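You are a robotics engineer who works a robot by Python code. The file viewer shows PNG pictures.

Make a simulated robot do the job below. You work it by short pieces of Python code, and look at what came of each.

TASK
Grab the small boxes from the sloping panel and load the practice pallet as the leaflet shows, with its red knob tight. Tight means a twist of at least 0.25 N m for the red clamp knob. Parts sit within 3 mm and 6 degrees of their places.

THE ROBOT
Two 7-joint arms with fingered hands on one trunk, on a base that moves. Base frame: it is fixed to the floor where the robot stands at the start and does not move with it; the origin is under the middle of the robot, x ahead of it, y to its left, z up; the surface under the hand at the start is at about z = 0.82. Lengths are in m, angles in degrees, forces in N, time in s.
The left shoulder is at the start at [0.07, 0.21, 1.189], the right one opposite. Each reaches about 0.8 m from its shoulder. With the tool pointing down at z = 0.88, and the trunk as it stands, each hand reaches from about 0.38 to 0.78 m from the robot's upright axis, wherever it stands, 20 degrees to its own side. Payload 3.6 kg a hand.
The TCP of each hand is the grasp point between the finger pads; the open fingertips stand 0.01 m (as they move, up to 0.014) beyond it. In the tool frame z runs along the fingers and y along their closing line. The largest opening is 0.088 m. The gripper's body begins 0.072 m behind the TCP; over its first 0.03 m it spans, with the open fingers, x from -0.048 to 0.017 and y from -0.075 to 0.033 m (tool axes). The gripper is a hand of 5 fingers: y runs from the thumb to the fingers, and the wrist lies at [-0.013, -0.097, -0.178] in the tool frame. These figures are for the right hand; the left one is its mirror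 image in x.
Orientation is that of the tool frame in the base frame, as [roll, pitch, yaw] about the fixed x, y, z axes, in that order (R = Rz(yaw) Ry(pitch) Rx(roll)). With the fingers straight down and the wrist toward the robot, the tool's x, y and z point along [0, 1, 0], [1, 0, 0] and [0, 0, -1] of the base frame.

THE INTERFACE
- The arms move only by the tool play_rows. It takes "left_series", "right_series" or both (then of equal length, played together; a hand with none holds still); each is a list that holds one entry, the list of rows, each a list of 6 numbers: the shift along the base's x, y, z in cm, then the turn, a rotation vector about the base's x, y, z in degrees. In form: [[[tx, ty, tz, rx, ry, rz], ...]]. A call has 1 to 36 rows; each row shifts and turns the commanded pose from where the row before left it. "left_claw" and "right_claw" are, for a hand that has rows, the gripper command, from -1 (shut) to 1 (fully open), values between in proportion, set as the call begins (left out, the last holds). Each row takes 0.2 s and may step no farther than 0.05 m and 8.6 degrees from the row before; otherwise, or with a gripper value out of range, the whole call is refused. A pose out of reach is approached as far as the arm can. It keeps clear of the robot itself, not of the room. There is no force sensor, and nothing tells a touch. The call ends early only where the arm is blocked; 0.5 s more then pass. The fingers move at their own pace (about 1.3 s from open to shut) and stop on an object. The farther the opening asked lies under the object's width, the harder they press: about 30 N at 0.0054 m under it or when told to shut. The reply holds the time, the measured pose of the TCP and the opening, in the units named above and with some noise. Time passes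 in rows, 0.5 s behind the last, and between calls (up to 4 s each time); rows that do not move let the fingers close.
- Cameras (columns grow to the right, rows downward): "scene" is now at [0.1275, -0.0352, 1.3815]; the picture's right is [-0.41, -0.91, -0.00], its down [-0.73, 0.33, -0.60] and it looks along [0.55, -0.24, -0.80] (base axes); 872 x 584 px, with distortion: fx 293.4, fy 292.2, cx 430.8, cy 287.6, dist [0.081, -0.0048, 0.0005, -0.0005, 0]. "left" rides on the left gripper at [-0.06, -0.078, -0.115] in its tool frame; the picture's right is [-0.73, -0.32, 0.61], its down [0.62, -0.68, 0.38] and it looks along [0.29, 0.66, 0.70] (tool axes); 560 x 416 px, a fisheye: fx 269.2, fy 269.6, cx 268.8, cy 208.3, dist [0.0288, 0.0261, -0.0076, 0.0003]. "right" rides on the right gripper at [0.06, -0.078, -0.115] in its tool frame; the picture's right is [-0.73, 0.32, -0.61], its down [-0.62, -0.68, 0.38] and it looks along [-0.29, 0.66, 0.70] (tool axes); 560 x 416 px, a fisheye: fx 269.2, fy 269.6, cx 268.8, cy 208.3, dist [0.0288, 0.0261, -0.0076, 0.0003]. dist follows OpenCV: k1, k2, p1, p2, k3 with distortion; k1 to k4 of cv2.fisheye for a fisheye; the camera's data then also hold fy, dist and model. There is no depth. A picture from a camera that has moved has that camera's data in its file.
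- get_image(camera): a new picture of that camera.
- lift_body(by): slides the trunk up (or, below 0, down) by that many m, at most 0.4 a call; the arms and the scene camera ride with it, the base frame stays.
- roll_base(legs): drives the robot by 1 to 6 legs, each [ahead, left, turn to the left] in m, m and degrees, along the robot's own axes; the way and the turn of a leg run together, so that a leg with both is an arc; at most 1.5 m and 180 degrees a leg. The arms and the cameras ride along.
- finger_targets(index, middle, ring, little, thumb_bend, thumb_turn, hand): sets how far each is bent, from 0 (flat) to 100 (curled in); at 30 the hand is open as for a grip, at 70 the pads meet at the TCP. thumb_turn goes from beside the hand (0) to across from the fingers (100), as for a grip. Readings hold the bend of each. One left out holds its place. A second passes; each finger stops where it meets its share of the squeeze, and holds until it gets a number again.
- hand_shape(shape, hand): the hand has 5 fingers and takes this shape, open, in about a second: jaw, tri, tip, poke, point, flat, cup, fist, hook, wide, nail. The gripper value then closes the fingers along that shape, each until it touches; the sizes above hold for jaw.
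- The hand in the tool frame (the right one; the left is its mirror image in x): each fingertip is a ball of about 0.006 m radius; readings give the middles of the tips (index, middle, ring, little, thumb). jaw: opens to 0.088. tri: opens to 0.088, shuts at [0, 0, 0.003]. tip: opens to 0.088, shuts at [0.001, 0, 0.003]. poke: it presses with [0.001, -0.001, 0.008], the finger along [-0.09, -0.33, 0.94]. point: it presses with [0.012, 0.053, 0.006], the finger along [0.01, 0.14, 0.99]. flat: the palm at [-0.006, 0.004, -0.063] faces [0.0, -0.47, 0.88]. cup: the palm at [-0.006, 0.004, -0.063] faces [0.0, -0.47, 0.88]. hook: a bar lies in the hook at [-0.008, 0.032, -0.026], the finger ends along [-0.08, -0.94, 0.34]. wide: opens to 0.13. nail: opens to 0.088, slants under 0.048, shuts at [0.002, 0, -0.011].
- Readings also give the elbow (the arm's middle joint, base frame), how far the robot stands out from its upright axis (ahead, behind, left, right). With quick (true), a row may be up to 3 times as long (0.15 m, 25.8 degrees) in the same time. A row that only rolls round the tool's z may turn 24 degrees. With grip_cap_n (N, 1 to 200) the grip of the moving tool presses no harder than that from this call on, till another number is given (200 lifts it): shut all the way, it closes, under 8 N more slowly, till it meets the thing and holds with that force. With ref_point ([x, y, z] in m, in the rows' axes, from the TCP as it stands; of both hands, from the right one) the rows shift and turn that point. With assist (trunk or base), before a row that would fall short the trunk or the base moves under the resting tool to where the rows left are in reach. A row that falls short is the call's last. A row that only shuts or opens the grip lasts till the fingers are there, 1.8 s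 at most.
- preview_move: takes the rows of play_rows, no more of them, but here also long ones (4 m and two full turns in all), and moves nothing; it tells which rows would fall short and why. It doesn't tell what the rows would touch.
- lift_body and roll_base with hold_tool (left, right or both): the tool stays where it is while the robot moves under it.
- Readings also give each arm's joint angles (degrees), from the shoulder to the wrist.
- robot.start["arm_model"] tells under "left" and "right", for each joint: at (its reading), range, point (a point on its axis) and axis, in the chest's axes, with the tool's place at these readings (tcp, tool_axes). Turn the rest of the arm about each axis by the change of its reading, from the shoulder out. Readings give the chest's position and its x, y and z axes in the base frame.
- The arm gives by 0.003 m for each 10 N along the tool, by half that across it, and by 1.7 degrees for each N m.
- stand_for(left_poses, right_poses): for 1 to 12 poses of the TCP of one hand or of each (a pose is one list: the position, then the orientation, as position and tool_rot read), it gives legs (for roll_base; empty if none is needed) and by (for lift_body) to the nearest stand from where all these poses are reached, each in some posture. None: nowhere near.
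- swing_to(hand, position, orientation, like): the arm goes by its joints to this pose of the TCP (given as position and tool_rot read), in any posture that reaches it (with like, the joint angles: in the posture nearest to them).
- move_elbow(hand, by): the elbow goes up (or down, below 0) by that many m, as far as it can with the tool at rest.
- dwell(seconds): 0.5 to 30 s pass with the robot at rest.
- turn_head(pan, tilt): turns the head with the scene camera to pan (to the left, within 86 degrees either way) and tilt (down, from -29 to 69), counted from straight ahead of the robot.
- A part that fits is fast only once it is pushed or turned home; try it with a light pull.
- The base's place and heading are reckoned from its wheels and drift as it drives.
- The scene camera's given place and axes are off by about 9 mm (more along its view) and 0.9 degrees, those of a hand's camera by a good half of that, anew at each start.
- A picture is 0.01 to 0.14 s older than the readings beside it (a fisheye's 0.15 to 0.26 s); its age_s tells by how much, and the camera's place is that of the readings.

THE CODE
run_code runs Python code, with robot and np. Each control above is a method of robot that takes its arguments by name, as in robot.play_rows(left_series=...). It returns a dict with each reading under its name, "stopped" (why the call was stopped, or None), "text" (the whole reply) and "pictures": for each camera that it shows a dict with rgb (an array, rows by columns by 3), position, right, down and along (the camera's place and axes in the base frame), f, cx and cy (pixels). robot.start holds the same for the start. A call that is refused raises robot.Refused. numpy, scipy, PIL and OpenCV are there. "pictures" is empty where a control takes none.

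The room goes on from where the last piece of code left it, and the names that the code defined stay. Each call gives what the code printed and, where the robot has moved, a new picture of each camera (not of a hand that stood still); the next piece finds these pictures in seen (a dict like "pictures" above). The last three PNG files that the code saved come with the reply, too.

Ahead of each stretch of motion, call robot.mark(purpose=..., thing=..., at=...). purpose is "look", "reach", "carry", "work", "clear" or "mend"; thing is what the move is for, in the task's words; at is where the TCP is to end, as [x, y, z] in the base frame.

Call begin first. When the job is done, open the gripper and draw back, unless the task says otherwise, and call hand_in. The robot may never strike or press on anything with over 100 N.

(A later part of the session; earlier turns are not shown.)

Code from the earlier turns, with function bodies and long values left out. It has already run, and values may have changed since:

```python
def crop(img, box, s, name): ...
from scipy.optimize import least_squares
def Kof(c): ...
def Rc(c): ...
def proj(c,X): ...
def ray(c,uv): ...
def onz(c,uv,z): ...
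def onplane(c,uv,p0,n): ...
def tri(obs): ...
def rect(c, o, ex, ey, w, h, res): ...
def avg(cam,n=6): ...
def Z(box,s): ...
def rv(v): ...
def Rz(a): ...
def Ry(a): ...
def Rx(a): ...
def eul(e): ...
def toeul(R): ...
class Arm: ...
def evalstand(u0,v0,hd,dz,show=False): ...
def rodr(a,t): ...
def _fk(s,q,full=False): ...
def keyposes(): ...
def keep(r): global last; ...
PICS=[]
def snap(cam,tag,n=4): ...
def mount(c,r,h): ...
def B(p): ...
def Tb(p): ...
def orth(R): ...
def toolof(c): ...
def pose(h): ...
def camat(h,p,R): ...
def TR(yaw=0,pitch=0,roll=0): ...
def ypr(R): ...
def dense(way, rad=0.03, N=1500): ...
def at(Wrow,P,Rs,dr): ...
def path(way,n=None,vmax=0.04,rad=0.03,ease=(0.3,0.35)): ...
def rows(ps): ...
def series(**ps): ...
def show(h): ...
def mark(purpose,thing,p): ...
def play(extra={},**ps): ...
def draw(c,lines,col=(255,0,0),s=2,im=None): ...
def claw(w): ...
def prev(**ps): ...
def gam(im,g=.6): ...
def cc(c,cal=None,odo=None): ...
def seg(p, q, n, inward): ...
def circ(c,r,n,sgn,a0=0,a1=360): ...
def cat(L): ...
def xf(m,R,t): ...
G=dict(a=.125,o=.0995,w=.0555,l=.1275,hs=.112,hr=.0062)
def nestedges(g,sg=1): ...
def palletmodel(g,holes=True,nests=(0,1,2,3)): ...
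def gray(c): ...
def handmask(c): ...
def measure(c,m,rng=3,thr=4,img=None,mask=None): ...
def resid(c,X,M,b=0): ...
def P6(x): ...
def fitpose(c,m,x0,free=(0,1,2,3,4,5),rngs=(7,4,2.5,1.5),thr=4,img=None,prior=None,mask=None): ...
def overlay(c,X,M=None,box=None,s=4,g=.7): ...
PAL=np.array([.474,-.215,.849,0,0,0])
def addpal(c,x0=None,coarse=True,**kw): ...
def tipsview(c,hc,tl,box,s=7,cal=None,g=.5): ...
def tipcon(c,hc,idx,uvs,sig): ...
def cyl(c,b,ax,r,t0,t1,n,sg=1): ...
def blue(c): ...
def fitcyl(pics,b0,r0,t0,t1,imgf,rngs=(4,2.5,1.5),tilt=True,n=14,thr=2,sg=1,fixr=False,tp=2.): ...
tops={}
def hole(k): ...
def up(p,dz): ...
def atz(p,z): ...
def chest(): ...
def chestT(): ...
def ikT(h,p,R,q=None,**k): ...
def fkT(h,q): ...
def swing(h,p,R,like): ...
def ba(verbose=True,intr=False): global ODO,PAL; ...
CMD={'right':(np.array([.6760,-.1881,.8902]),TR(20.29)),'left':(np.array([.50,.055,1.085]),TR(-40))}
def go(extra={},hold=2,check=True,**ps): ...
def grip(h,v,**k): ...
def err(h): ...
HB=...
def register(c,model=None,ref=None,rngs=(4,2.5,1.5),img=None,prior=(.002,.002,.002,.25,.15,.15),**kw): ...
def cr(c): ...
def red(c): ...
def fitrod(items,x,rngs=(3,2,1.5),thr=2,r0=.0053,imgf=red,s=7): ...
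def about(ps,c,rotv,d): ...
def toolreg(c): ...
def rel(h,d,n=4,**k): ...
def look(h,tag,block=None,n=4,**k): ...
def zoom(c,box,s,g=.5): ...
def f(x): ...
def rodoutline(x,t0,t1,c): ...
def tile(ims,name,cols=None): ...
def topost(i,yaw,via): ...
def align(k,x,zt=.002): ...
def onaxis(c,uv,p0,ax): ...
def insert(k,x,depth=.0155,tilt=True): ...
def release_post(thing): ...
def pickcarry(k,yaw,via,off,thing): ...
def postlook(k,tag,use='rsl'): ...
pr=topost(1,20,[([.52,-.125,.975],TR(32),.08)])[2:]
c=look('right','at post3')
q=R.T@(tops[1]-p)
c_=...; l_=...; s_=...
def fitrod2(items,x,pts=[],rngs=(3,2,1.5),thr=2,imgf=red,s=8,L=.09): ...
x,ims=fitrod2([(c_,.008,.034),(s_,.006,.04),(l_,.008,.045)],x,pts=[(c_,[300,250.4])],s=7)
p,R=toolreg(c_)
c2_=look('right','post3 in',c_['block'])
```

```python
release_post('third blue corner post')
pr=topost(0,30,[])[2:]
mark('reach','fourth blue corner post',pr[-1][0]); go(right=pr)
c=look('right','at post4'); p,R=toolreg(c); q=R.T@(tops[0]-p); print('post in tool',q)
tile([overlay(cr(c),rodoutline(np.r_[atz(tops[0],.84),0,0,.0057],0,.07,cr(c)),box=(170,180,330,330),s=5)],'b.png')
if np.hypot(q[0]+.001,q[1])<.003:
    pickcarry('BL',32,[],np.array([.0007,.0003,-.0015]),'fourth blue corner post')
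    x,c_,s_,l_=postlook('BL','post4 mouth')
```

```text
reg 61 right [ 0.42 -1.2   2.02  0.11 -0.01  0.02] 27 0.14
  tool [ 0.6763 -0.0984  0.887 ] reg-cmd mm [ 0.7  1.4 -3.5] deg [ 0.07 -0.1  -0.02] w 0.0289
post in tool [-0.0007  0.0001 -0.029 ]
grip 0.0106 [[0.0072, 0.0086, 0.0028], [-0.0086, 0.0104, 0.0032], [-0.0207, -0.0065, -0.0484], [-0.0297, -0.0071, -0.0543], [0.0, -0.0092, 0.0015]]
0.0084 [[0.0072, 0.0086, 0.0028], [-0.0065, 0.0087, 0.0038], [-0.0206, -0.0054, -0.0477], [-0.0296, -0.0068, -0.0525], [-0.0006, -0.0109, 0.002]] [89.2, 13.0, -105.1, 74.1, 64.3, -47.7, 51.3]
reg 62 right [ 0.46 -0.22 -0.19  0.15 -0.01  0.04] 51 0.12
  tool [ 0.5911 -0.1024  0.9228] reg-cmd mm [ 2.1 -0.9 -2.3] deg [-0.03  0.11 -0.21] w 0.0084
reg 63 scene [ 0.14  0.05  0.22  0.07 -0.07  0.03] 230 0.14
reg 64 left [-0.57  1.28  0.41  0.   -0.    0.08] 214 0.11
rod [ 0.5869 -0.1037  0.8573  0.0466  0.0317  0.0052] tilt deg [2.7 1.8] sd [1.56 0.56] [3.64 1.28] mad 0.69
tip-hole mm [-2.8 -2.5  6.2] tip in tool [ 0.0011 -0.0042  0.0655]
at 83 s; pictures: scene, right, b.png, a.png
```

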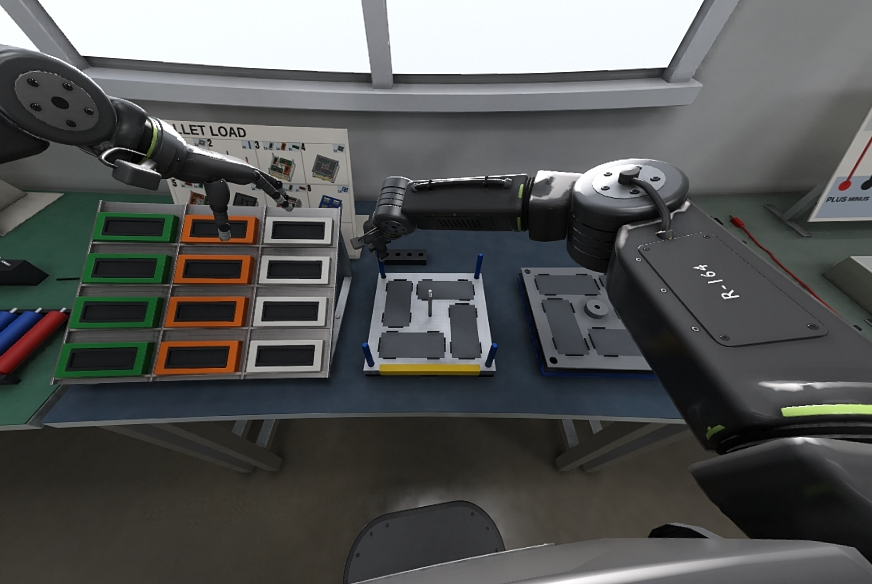

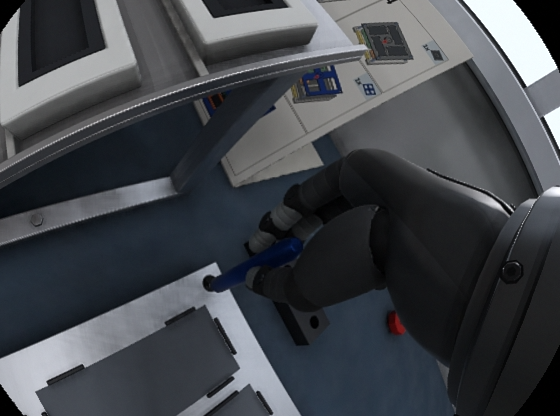

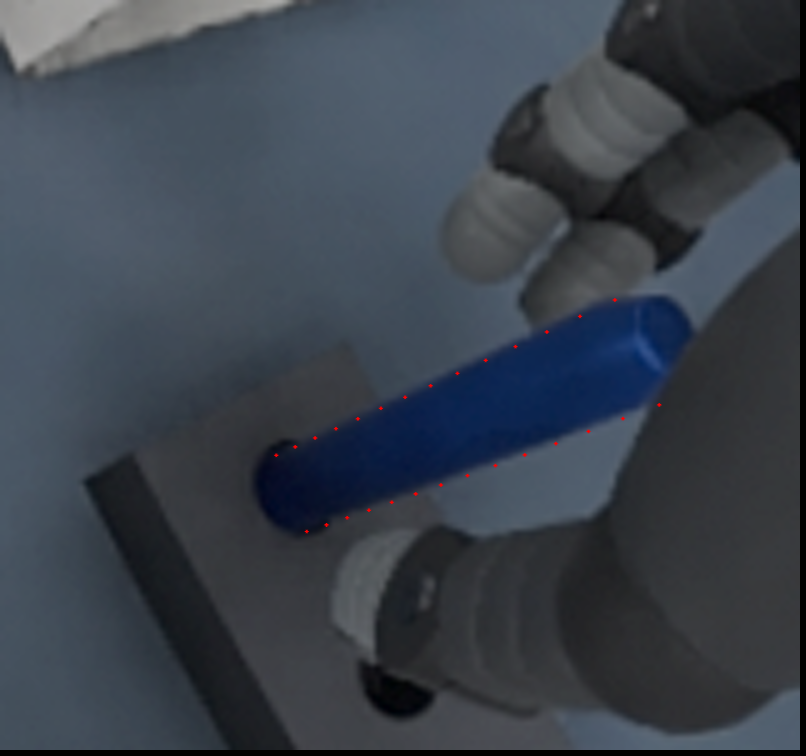

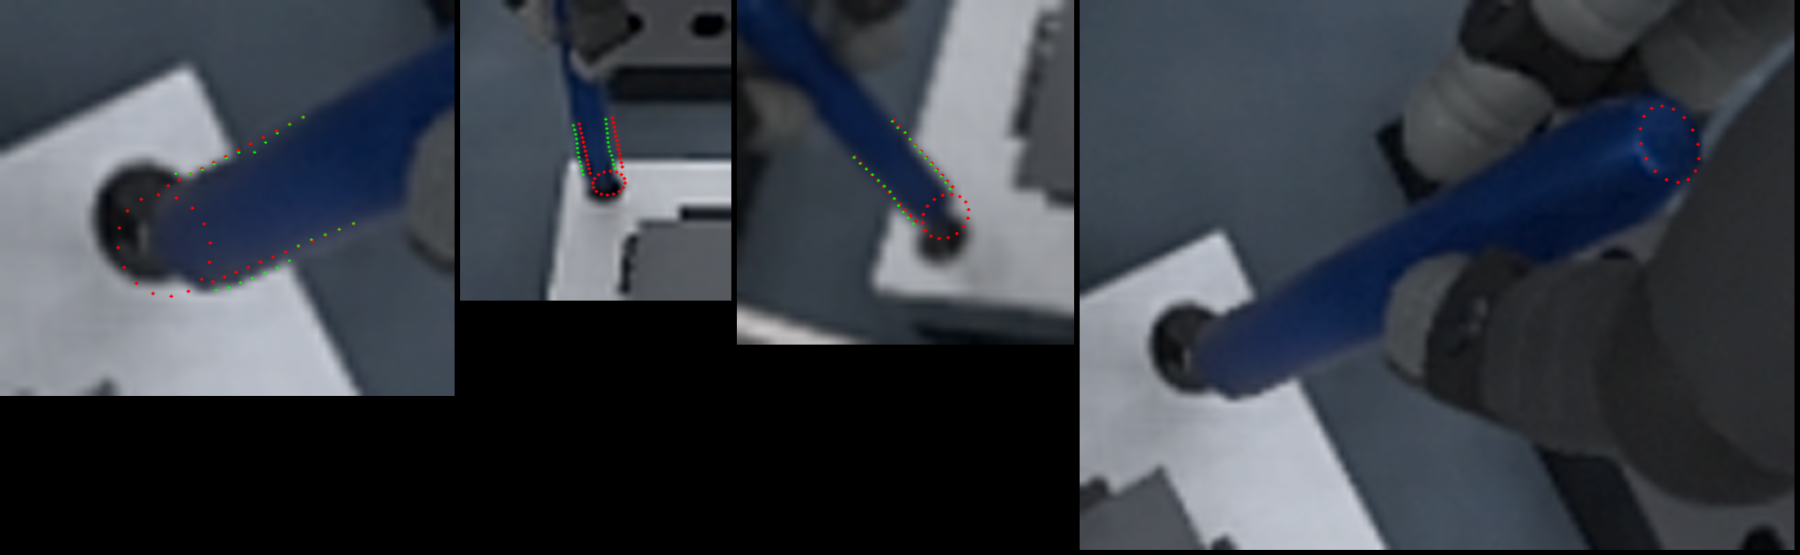

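```python
h=hole('BL'); ims=[]
for c,s,w in ((c_,12,26),(s_,22,14),(l_,16,19)):
    uv=proj(cr(c),up(h,.012))[0].astype(int)
    X=np.vstack([circ(h,G['hr'],16,1)[0],rodoutline(np.r_[h,0,0,.0057],.008,.04,cr(c))])
    ims.append(overlay(cr(c),X,box=(uv[0]-w,uv[1]-w,uv[0]+w,uv[1]+w),s=s,g=.55))
tile(ims,'a.png')
```

```text
at 83 s; pictures: a.png
```

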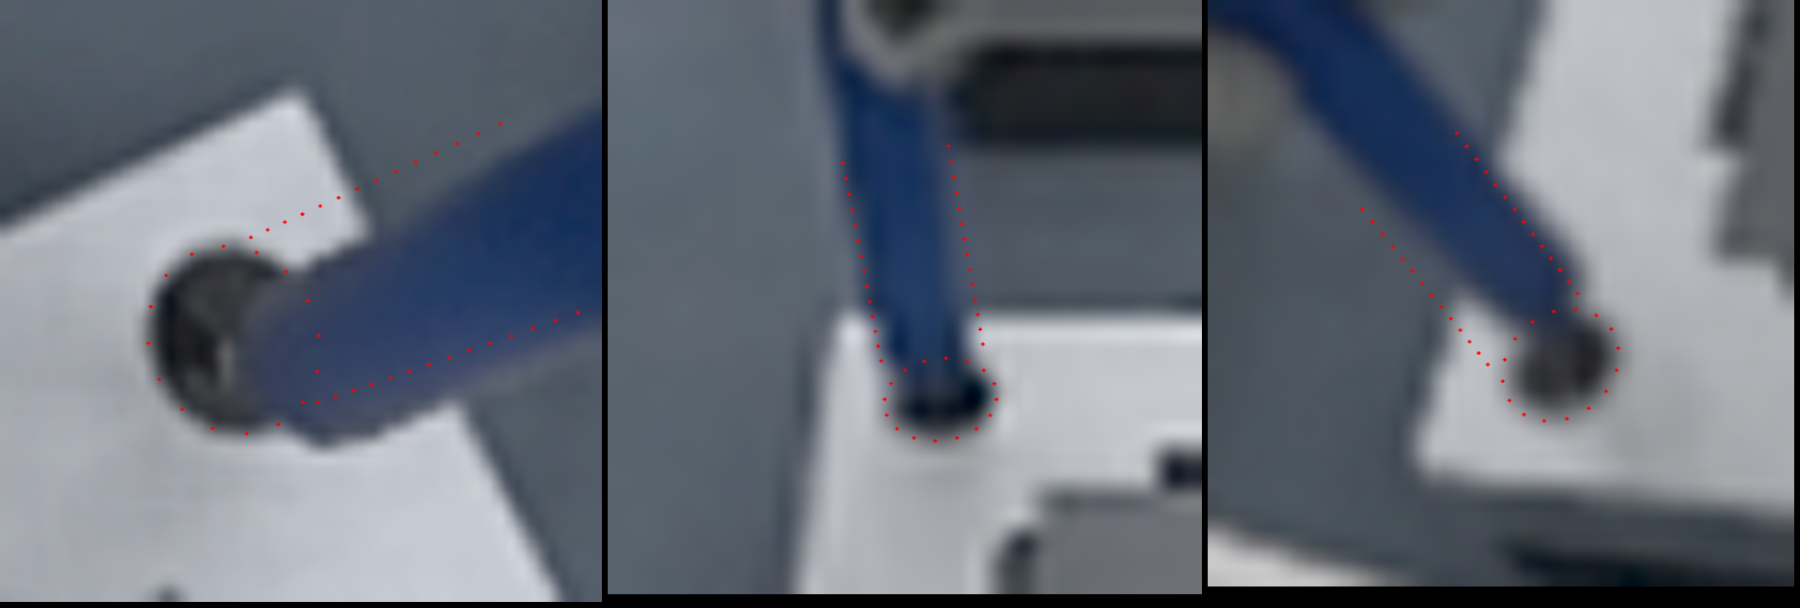

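```python
print([c['age_s'] for c in (c_,s_,l_)])
keep(robot.dwell(seconds=0.8)); x,c_,s_,l_=postlook('BL','post4 mouth b'); print([c['age_s'] for c in (c_,s_,l_)])
ims=[]
for c,s,w in ((c_,12,26),(s_,22,14),(l_,16,19)):
    uv=proj(cr(c),up(h,.012))[0].astype(int)
    X=np.vstack([circ(h,G['hr'],16,1)[0],rodoutline(np.r_[h,0,0,.0057],.008,.04,cr(c))])
    ims.append(overlay(cr(c),X,box=(uv[0]-w,uv[1]-w,uv[0]+w,uv[1]+w),s=s,g=.55))
tile(ims,'b.png')
```

```text
[0.21, 0.052, 0.231]
reg 65 right [ 0.41 -0.26 -0.09  0.13 -0.01  0.03] 51 0.14
  tool [ 0.5913 -0.1022  0.9229] reg-cmd mm [ 2.3 -0.6 -2.2] deg [-0.01  0.11 -0.18] w 0.0058
reg 66 scene [ 0.07  0.04  0.19  0.05 -0.08  0.  ] 229 0.15
reg 67 left [-0.57  1.26  0.41 -0.   -0.02  0.07] 215 0.12
rod [ 0.5893 -0.1038  0.8574 -0.0157  0.0622  0.0054] tilt deg [-0.9  3.6] sd [0.56 0.24] [1.48 0.59] mad 0.38
tip-hole mm [-0.4 -2.6  6.3] tip in tool [-0.0004 -0.0025  0.0655]
[0.213, 0.055, 0.234]
at 84 s; pictures: scene, a.png, b.png
```

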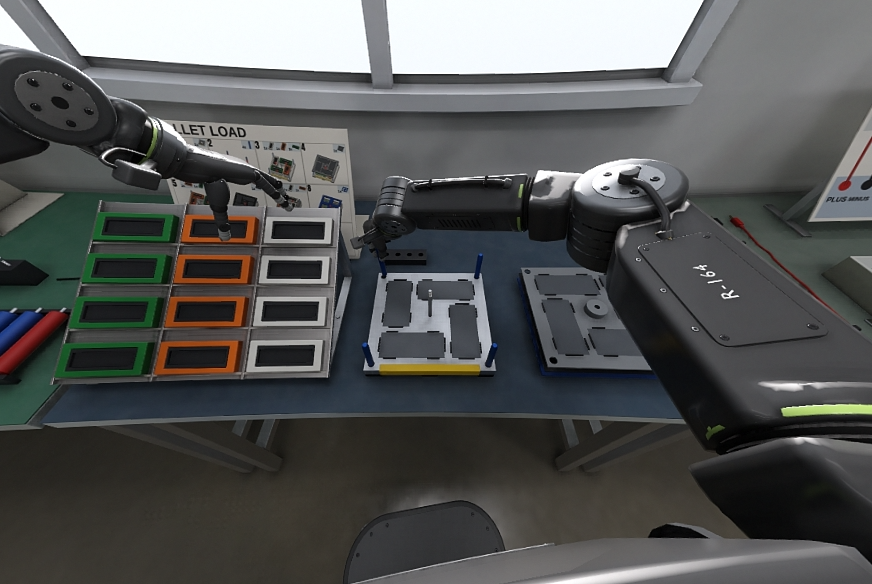

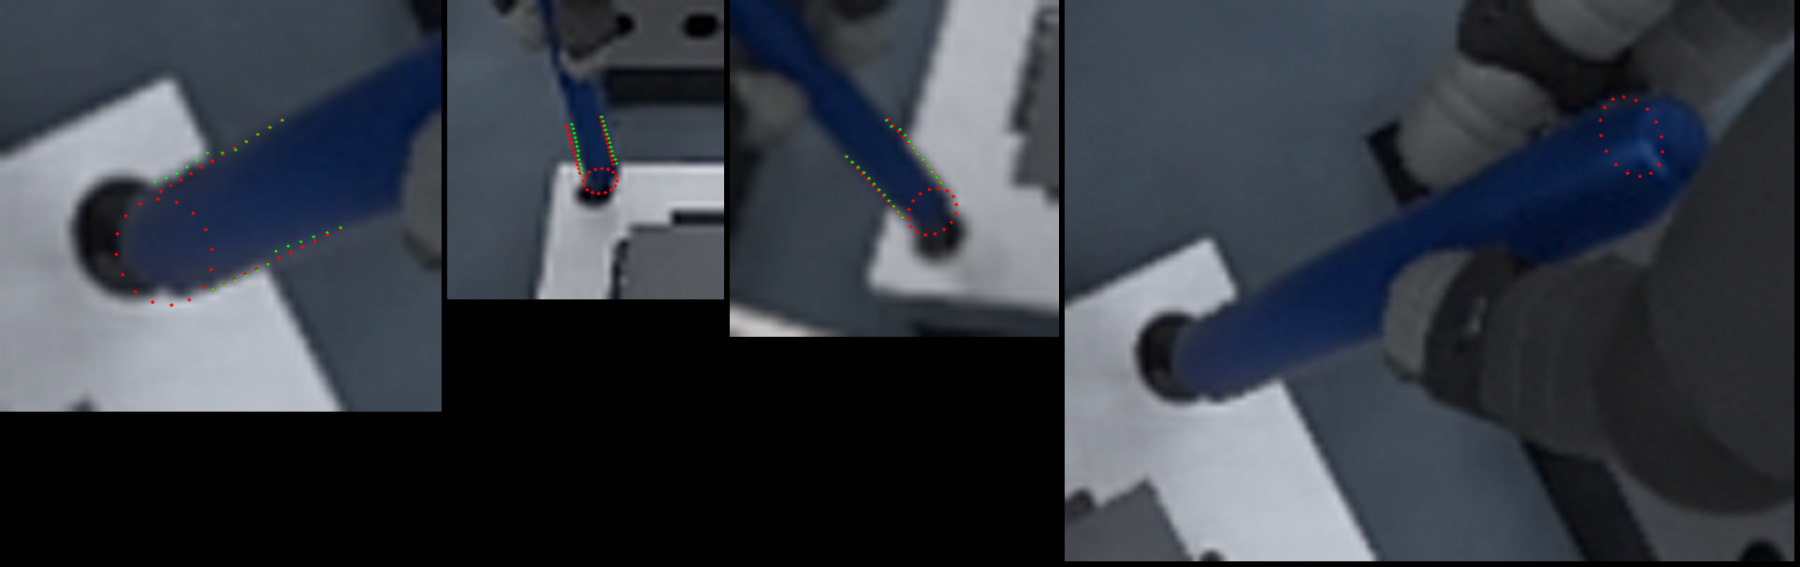

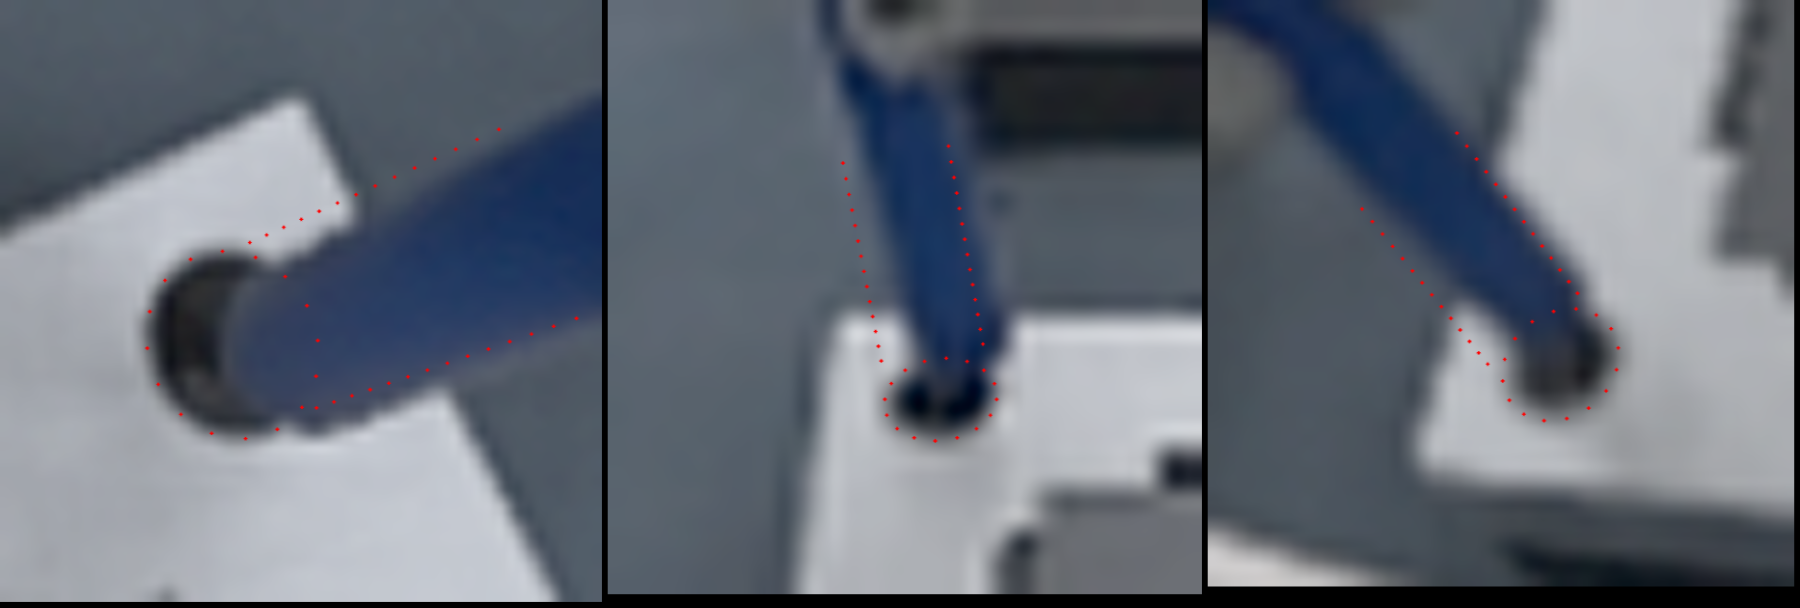

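```python
x=np.r_[h+[-.0003,-.0021,.0063],0.0,np.radians(1.8),.0057]
mark('carry','fourth blue corner post into the back left hole',atz(h,.9))
insert('BL',x,depth=.0145); c2_=look('right','post4 in',c_['block']); print(last['right_fingertips'])
s2_=snap('scene','post4 in',6); register(s2_); l2_=snap('left','post4 in',6); register(l2_)
x,ims=fitrod2([(c2_,.003,.018),(s2_,.003,.02),(l2_,.003,.025)],np.r_[h,0,0,.0057],s=6,L=.075); tile(ims,'a.png')
```

```text
reg 68 right [-0.74  0.38  1.49  0.07 -0.01  0.1 ] 45 0.1
  tool [ 0.5906 -0.102   0.9029] reg-cmd mm [ 1.4 -0.4 -1.4] deg [-0.29  0.21 -0.2 ] w 0.0049
[[0.0071, 0.0076, 0.0035], [-0.0077, 0.0098, 0.003], [-0.0211, -0.0066, -0.0467], [-0.0299, -0.0066, -0.053], [-0.0002, -0.0107, 0.003]]
reg 69 scene [ 0.05  0.03  0.22  0.06 -0.09  0.03] 230 0.14
reg 70 left [-0.56  1.32  0.49  0.01 -0.04  0.08] 225 0.12
rod [ 0.5893 -0.101   0.8511] tilt [-1.9  0.4] bias [ 0.22 -0.11 -0.26] mad 0.18
at 87 s; pictures: scene, right, a.png
```

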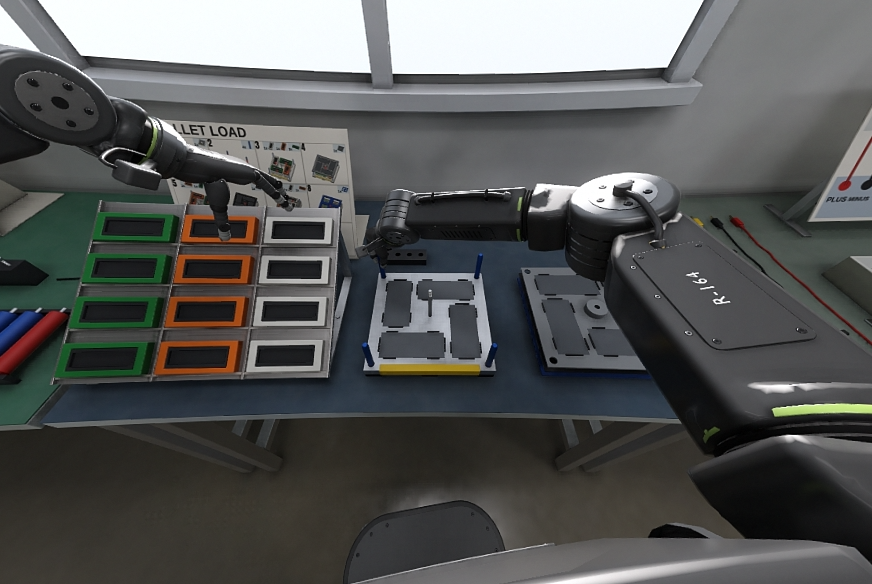

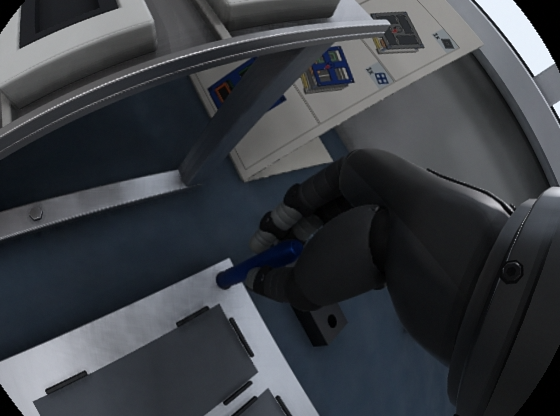

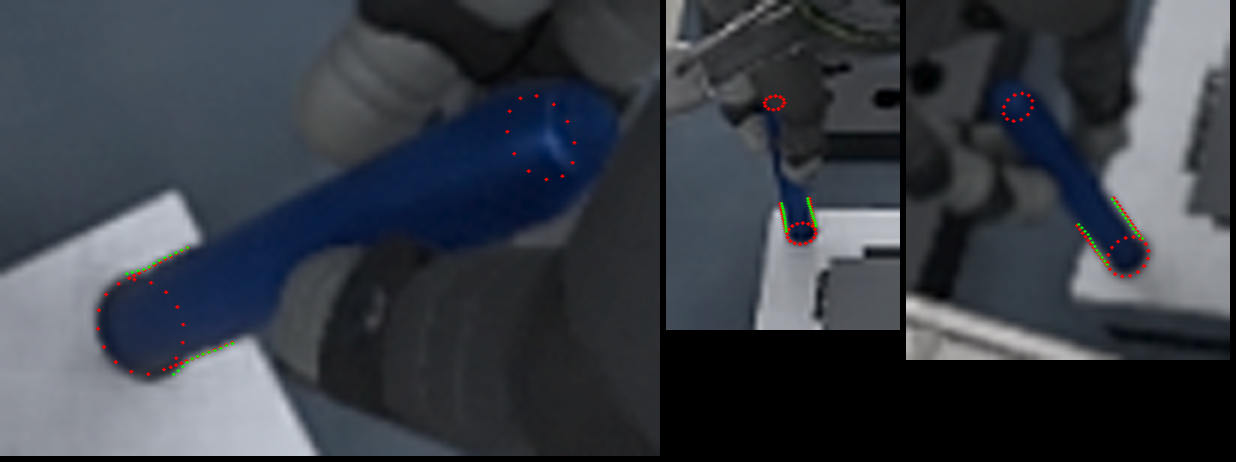

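```python
c=CMD['right']; mark('work','press the blue corner post home',atz(h,.945))
go(dict(right_claw=claw(.032)),right=[c,(up(c[0],-.0015),c[1]),(up(c[0],-.002),c[1])],hold=0)
OFFb=np.array([.0014,-.0004,-.0014]); Rt=TR(32); c=CMD['right']
tg=(atz(h,PAL[2]+.0744+.012)-Rt@np.array([.001,-.001,.008])-OFFb,Rt)
go(right=path([c,tg],n=5),hold=0)
r=keep(robot.hand_shape(shape='poke',hand='right')); print(r['right_fingertips'],r['right_bend'])
c_=look('right','poke above'); s_=snap('scene','poke above',6); register(s_); l_=snap('left','poke above',6); register(l_)
p,R=toolreg(c_); tips=p+np.array(last['right_fingertips'])@R.T; print('tips - post top',(tips-up(h,.0744))*1e3)
ims=[]
for c,s,w in ((c_,7,45),(s_,14,22),(l_,10,31)):
    uv=proj(cr(c),up(h,.065))[0].astype(int)
    X=np.vstack([circ(up(h,.0744),.0036,12,1)[0],rodoutline(np.r_[h,0,0,.0057],.008,.066,cr(c)),tips[:1]])
    ims.append(overlay(cr(c),X,box=(uv[0]-w,uv[1]-w,uv[0]+w,uv[1]+w),s=s,g=.5))
tile(ims,'b.png')
```

```text
[[0.0019, 0.0018, 0.0031], [-0.0065, -0.0025, -0.037], [-0.021, -0.0057, -0.0421], [-0.0317, -0.007, -0.0466], [0.0094, 0.0025, -0.0334]] [71.0, 91.0, 92.0, 92.0, 100.0, 94.0]
reg 71 right [ 0.12  0.03  0.01  0.01 -0.03  0.08] 62 0.18
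  tool [ 0.5911 -0.1008  0.945 ] reg-cmd mm [ 1.4  0.4 -1.9] deg [-0.04 -0.02 -0.19] w 0.0
reg 72 scene [ 0.25  0.08  0.28  0.05 -0.07  0.1 ] 230 0.13
reg 73 left [-0.61  1.29  0.6   0.    0.02  0.11] 225 0.11
tips - post top [[  1.9504   2.9998  16.3674]
 [  2.7075  -6.3754  56.4746]
 [  7.6301 -20.38    61.5871]
 [ 12.1642 -30.1544  66.0962]
 [ -1.4242   9.769   52.8609]]
at 91 s; pictures: scene, right, b.png
```

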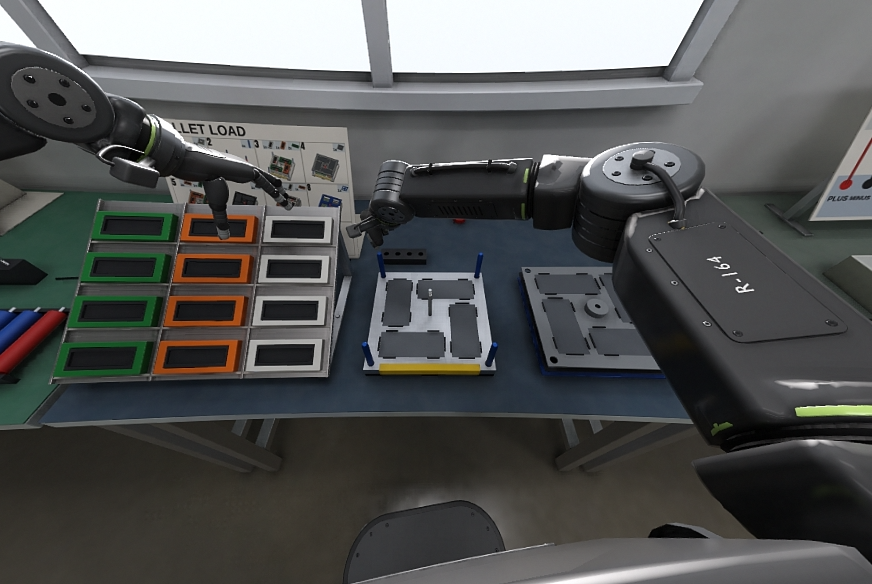

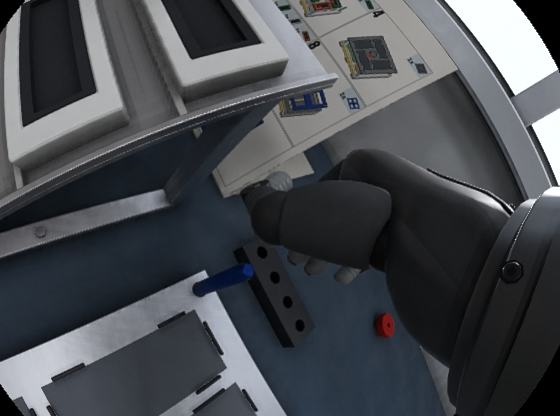

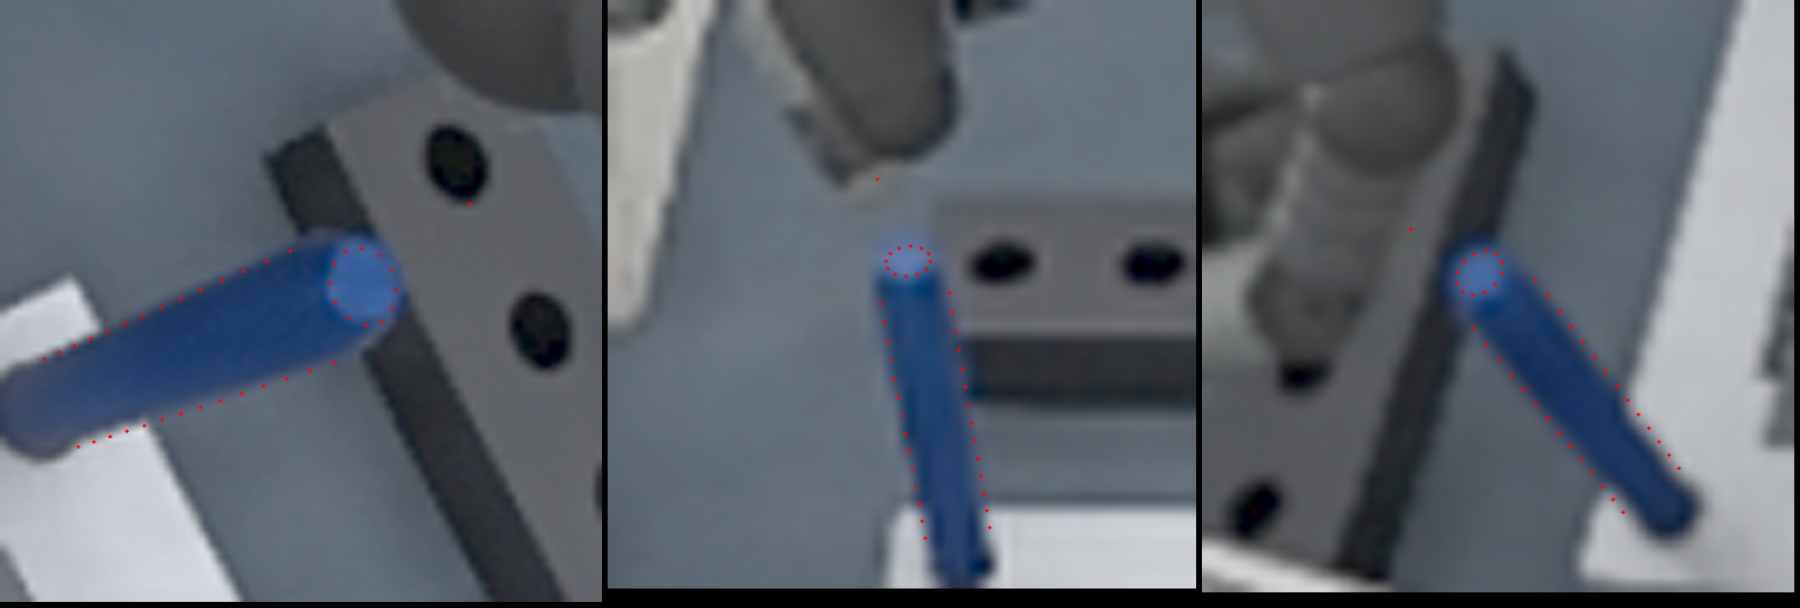

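```python
c=CMD['right']; c1=(c[0]+[-.0015,-.0022,-.006],c[1]); c2=(up(c1[0],-.012),c[1])
go(right=path([c,c1],n=2,ease=(.5,.05))+path([c1,c2],n=6,ease=(.05,.5))[1:])
c_=look('right','poke press'); s_=snap('scene','poke press',6); register(s_); l_=snap('left','poke press',6); register(l_)
p,R=toolreg(c_); tips=p+np.array(last['right_fingertips'])@R.T; print('tip - post top',(tips[0]-up(h,.0744))*1e3,last['right_fingertips'][0])
def postviews(cs,h,name='b.png'):
    ims=[]
    for c,s,w in zip(cs,(7,14,10),(45,22,31)):
        uv=proj(cr(c),up(h,.055))[0].astype(int)
        X=np.vstack([circ(up(h,.0744),.0036,12,1)[0],rodoutline(np.r_[h,0,0,.0057],.008,.066,cr(c))])
        ims.append(overlay(cr(c),X,box=(uv[0]-w,uv[1]-w,uv[0]+w,uv[1]+w),s=s,g=.5))
    tile(ims,name)
postviews((c_,s_,l_),h)
```

```text
reg 74 right [-0.99 -0.53 -0.22  0.03 -0.03  0.06] 61 0.17
  tool [ 0.5887 -0.1028  0.9323] reg-cmd mm [0.6 0.6 3.5] deg [ 0.15 -0.22 -0.12] w 0.0
reg 75 scene [ 0.12  0.01  0.28  0.05 -0.12  0.02] 230 0.11
reg 76 left [-1.05  0.56  0.54 -0.08  0.04 -0.03] 210 0.11
tip - post top [-4.8079 -0.033   5.7437] [0.0033, -0.0025, 0.0011]
at 93 s; pictures: scene, right, b.png
```

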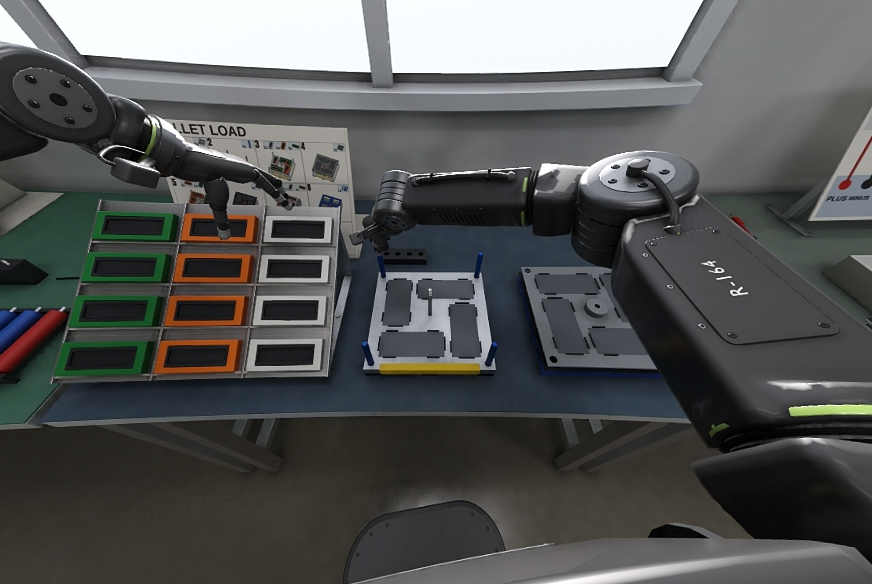

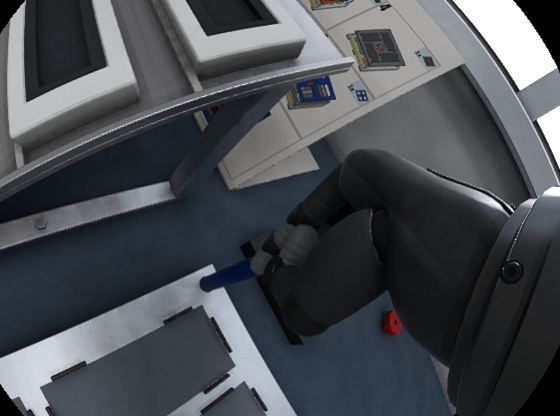

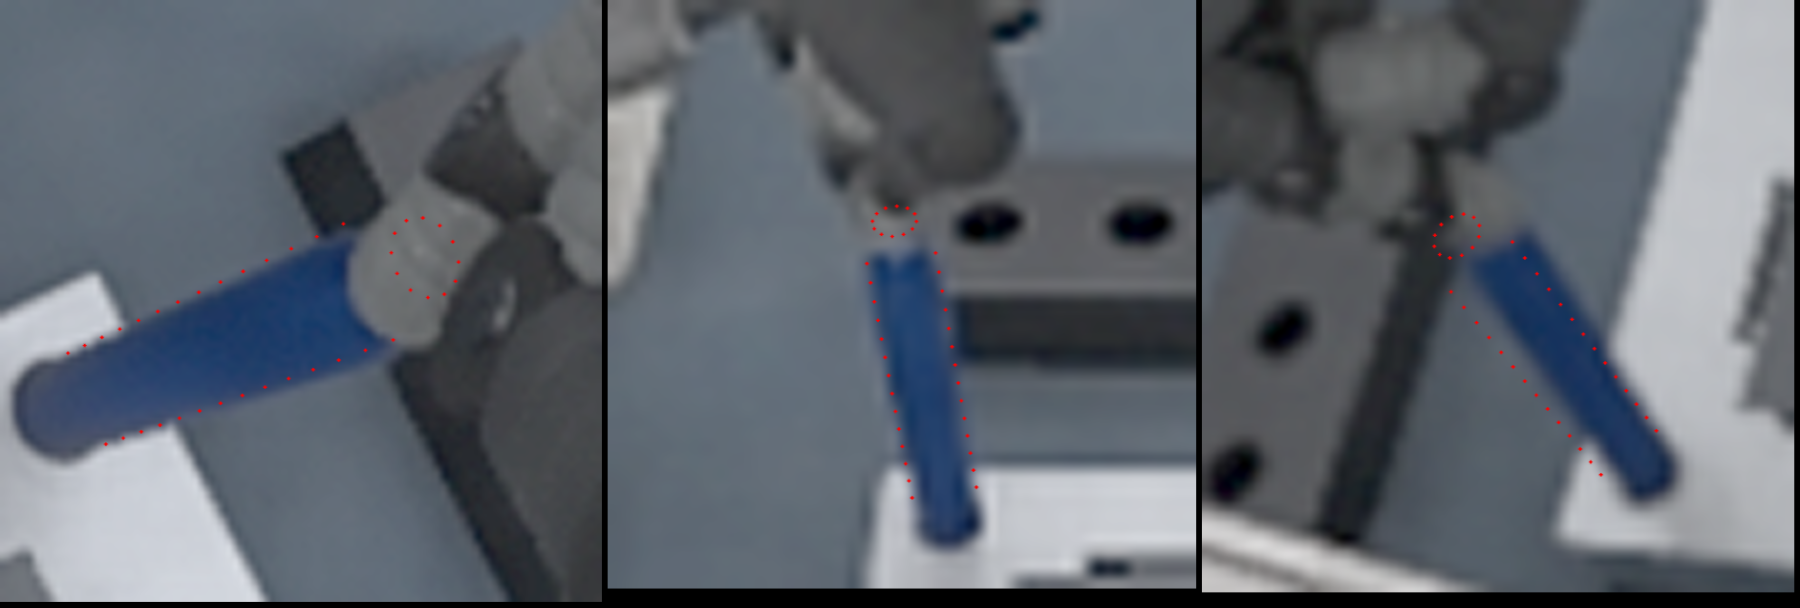

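```python
c=CMD['right']; c1=(c[0]+[.002,0,.009],c[1])
tg=(np.array([.47,-.52,1.02]),TR(25))
pr=path([c,c1],n=4,ease=(.4,.1))+path([c1,(atz(c1[0],.985),c[1],.025),([.56,-.25,1.02],TR(30),.1),tg],vmax=.04,ease=(.3,.35))[1:]
mark('clear','blue corner post',tg[0]); go(right=pr); err('right')
S20=snap('scene','posts done',8); register(S20); L20=snap('left','posts done',8); register(L20); R20=look('right','posts done',n=8)
ims=[]
for k in ('FL','FR','BL','BR'):
    x,im=fitrod2([(S20,.004,.06),(L20,.004,.06)],np.r_[hole(k),0,0,.0057],s=5,L=.0744); print(k,((x[:3]-hole(k))*1e3).round(1)); ims+=im
tile(ims,'a.png')
```

```text
right at [ 0.4721 -0.5202  1.02  ] [25.  -0.  -0.2] meas-cmd mm [ 2.1 -0.2  0. ] deg [-0.16 -0.08  0.01] w 0.0 q [103, 92, -101, 120, 82, -56, 13] t 98.3
reg 77 scene [ 0.02 -0.02  0.36  0.02  0.06  0.04] 229 0.17
reg 78 left [-0.16  1.22 -1.1   0.01 -0.03  0.19] 232 0.12
reg 79 right [ 1.81  1.32 -1.16 -0.04 -0.22 -0.09] 185 0.14
  tool [ 0.4711 -0.5218  1.0207] reg-cmd mm [ 1.1 -1.8  0.7] deg [-0.07  0.13  0.05] w 0.0
rod [ 0.3657 -0.1004  0.851 ] tilt [0.4 0.2] bias [-0.02 -0.06] mad 0.07
FL [-0.3 -0.3 -0. ]
rod [ 0.3645 -0.3239  0.8511] tilt [-0.5  0.3] bias [-0.01 -0.26] mad 0.11
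FR [-0.4 -0.1  0. ]
rod [ 0.5894 -0.1013  0.8511] tilt [-0.5  0.7] bias [-0.19 -0.15] mad 0.1
BL [-0.3 -0.1 -0. ]
rod [ 0.5892 -0.3249  0.8511] tilt [0.1 0.1] bias [-0.04 -0.14] mad 0.08
BR [ 0.7  0.  -0. ]
at 98 s; pictures: scene, right, a.png
```

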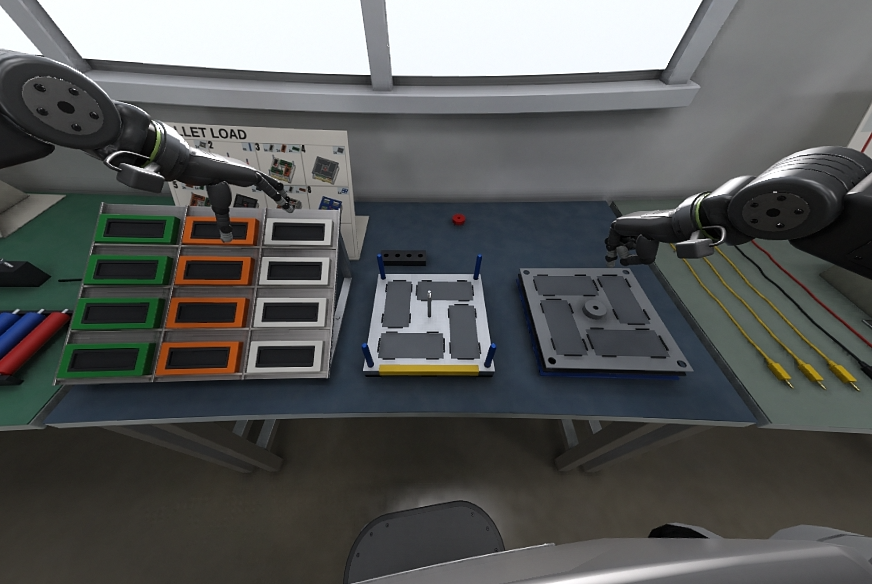

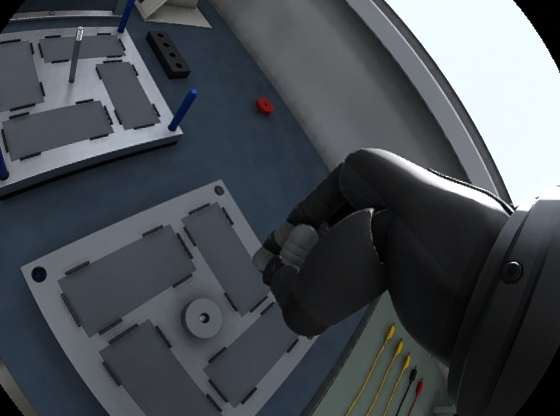

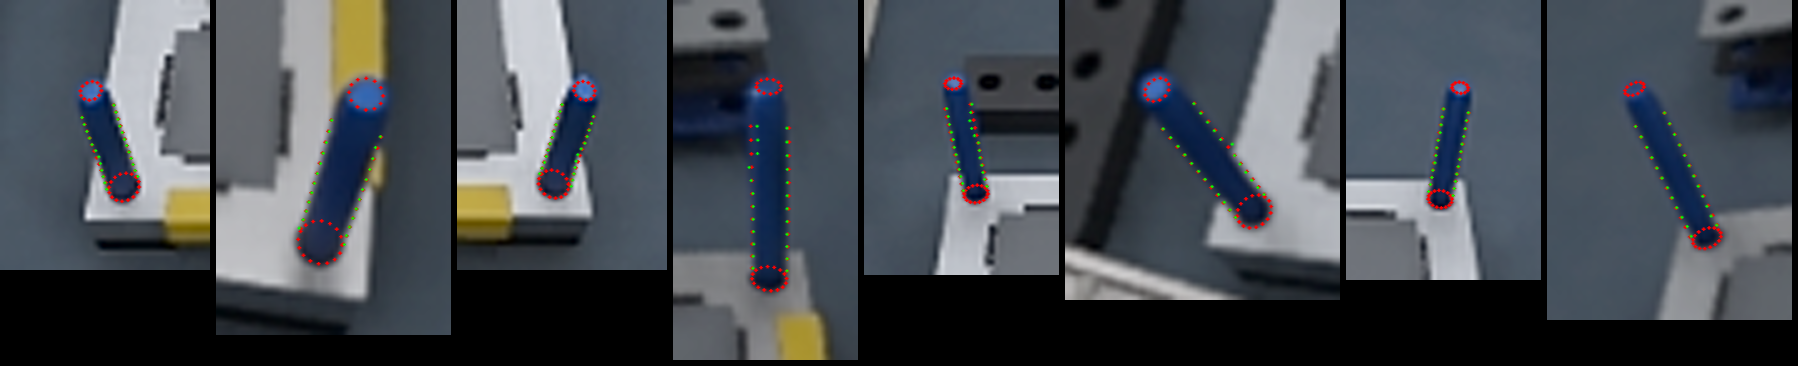

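```python
tile([zoom(PICS[55],(150,30,400,210),6,.8)],'a.png')
tile([zoom(PICS[71],(0,0,340,200),5,.8)],'b.png')
tile([zoom(L20,(240,160,550,416),5,.8)],'c.png')
```

```text
at 98 s; pictures: a.png, b.png, c.png
```

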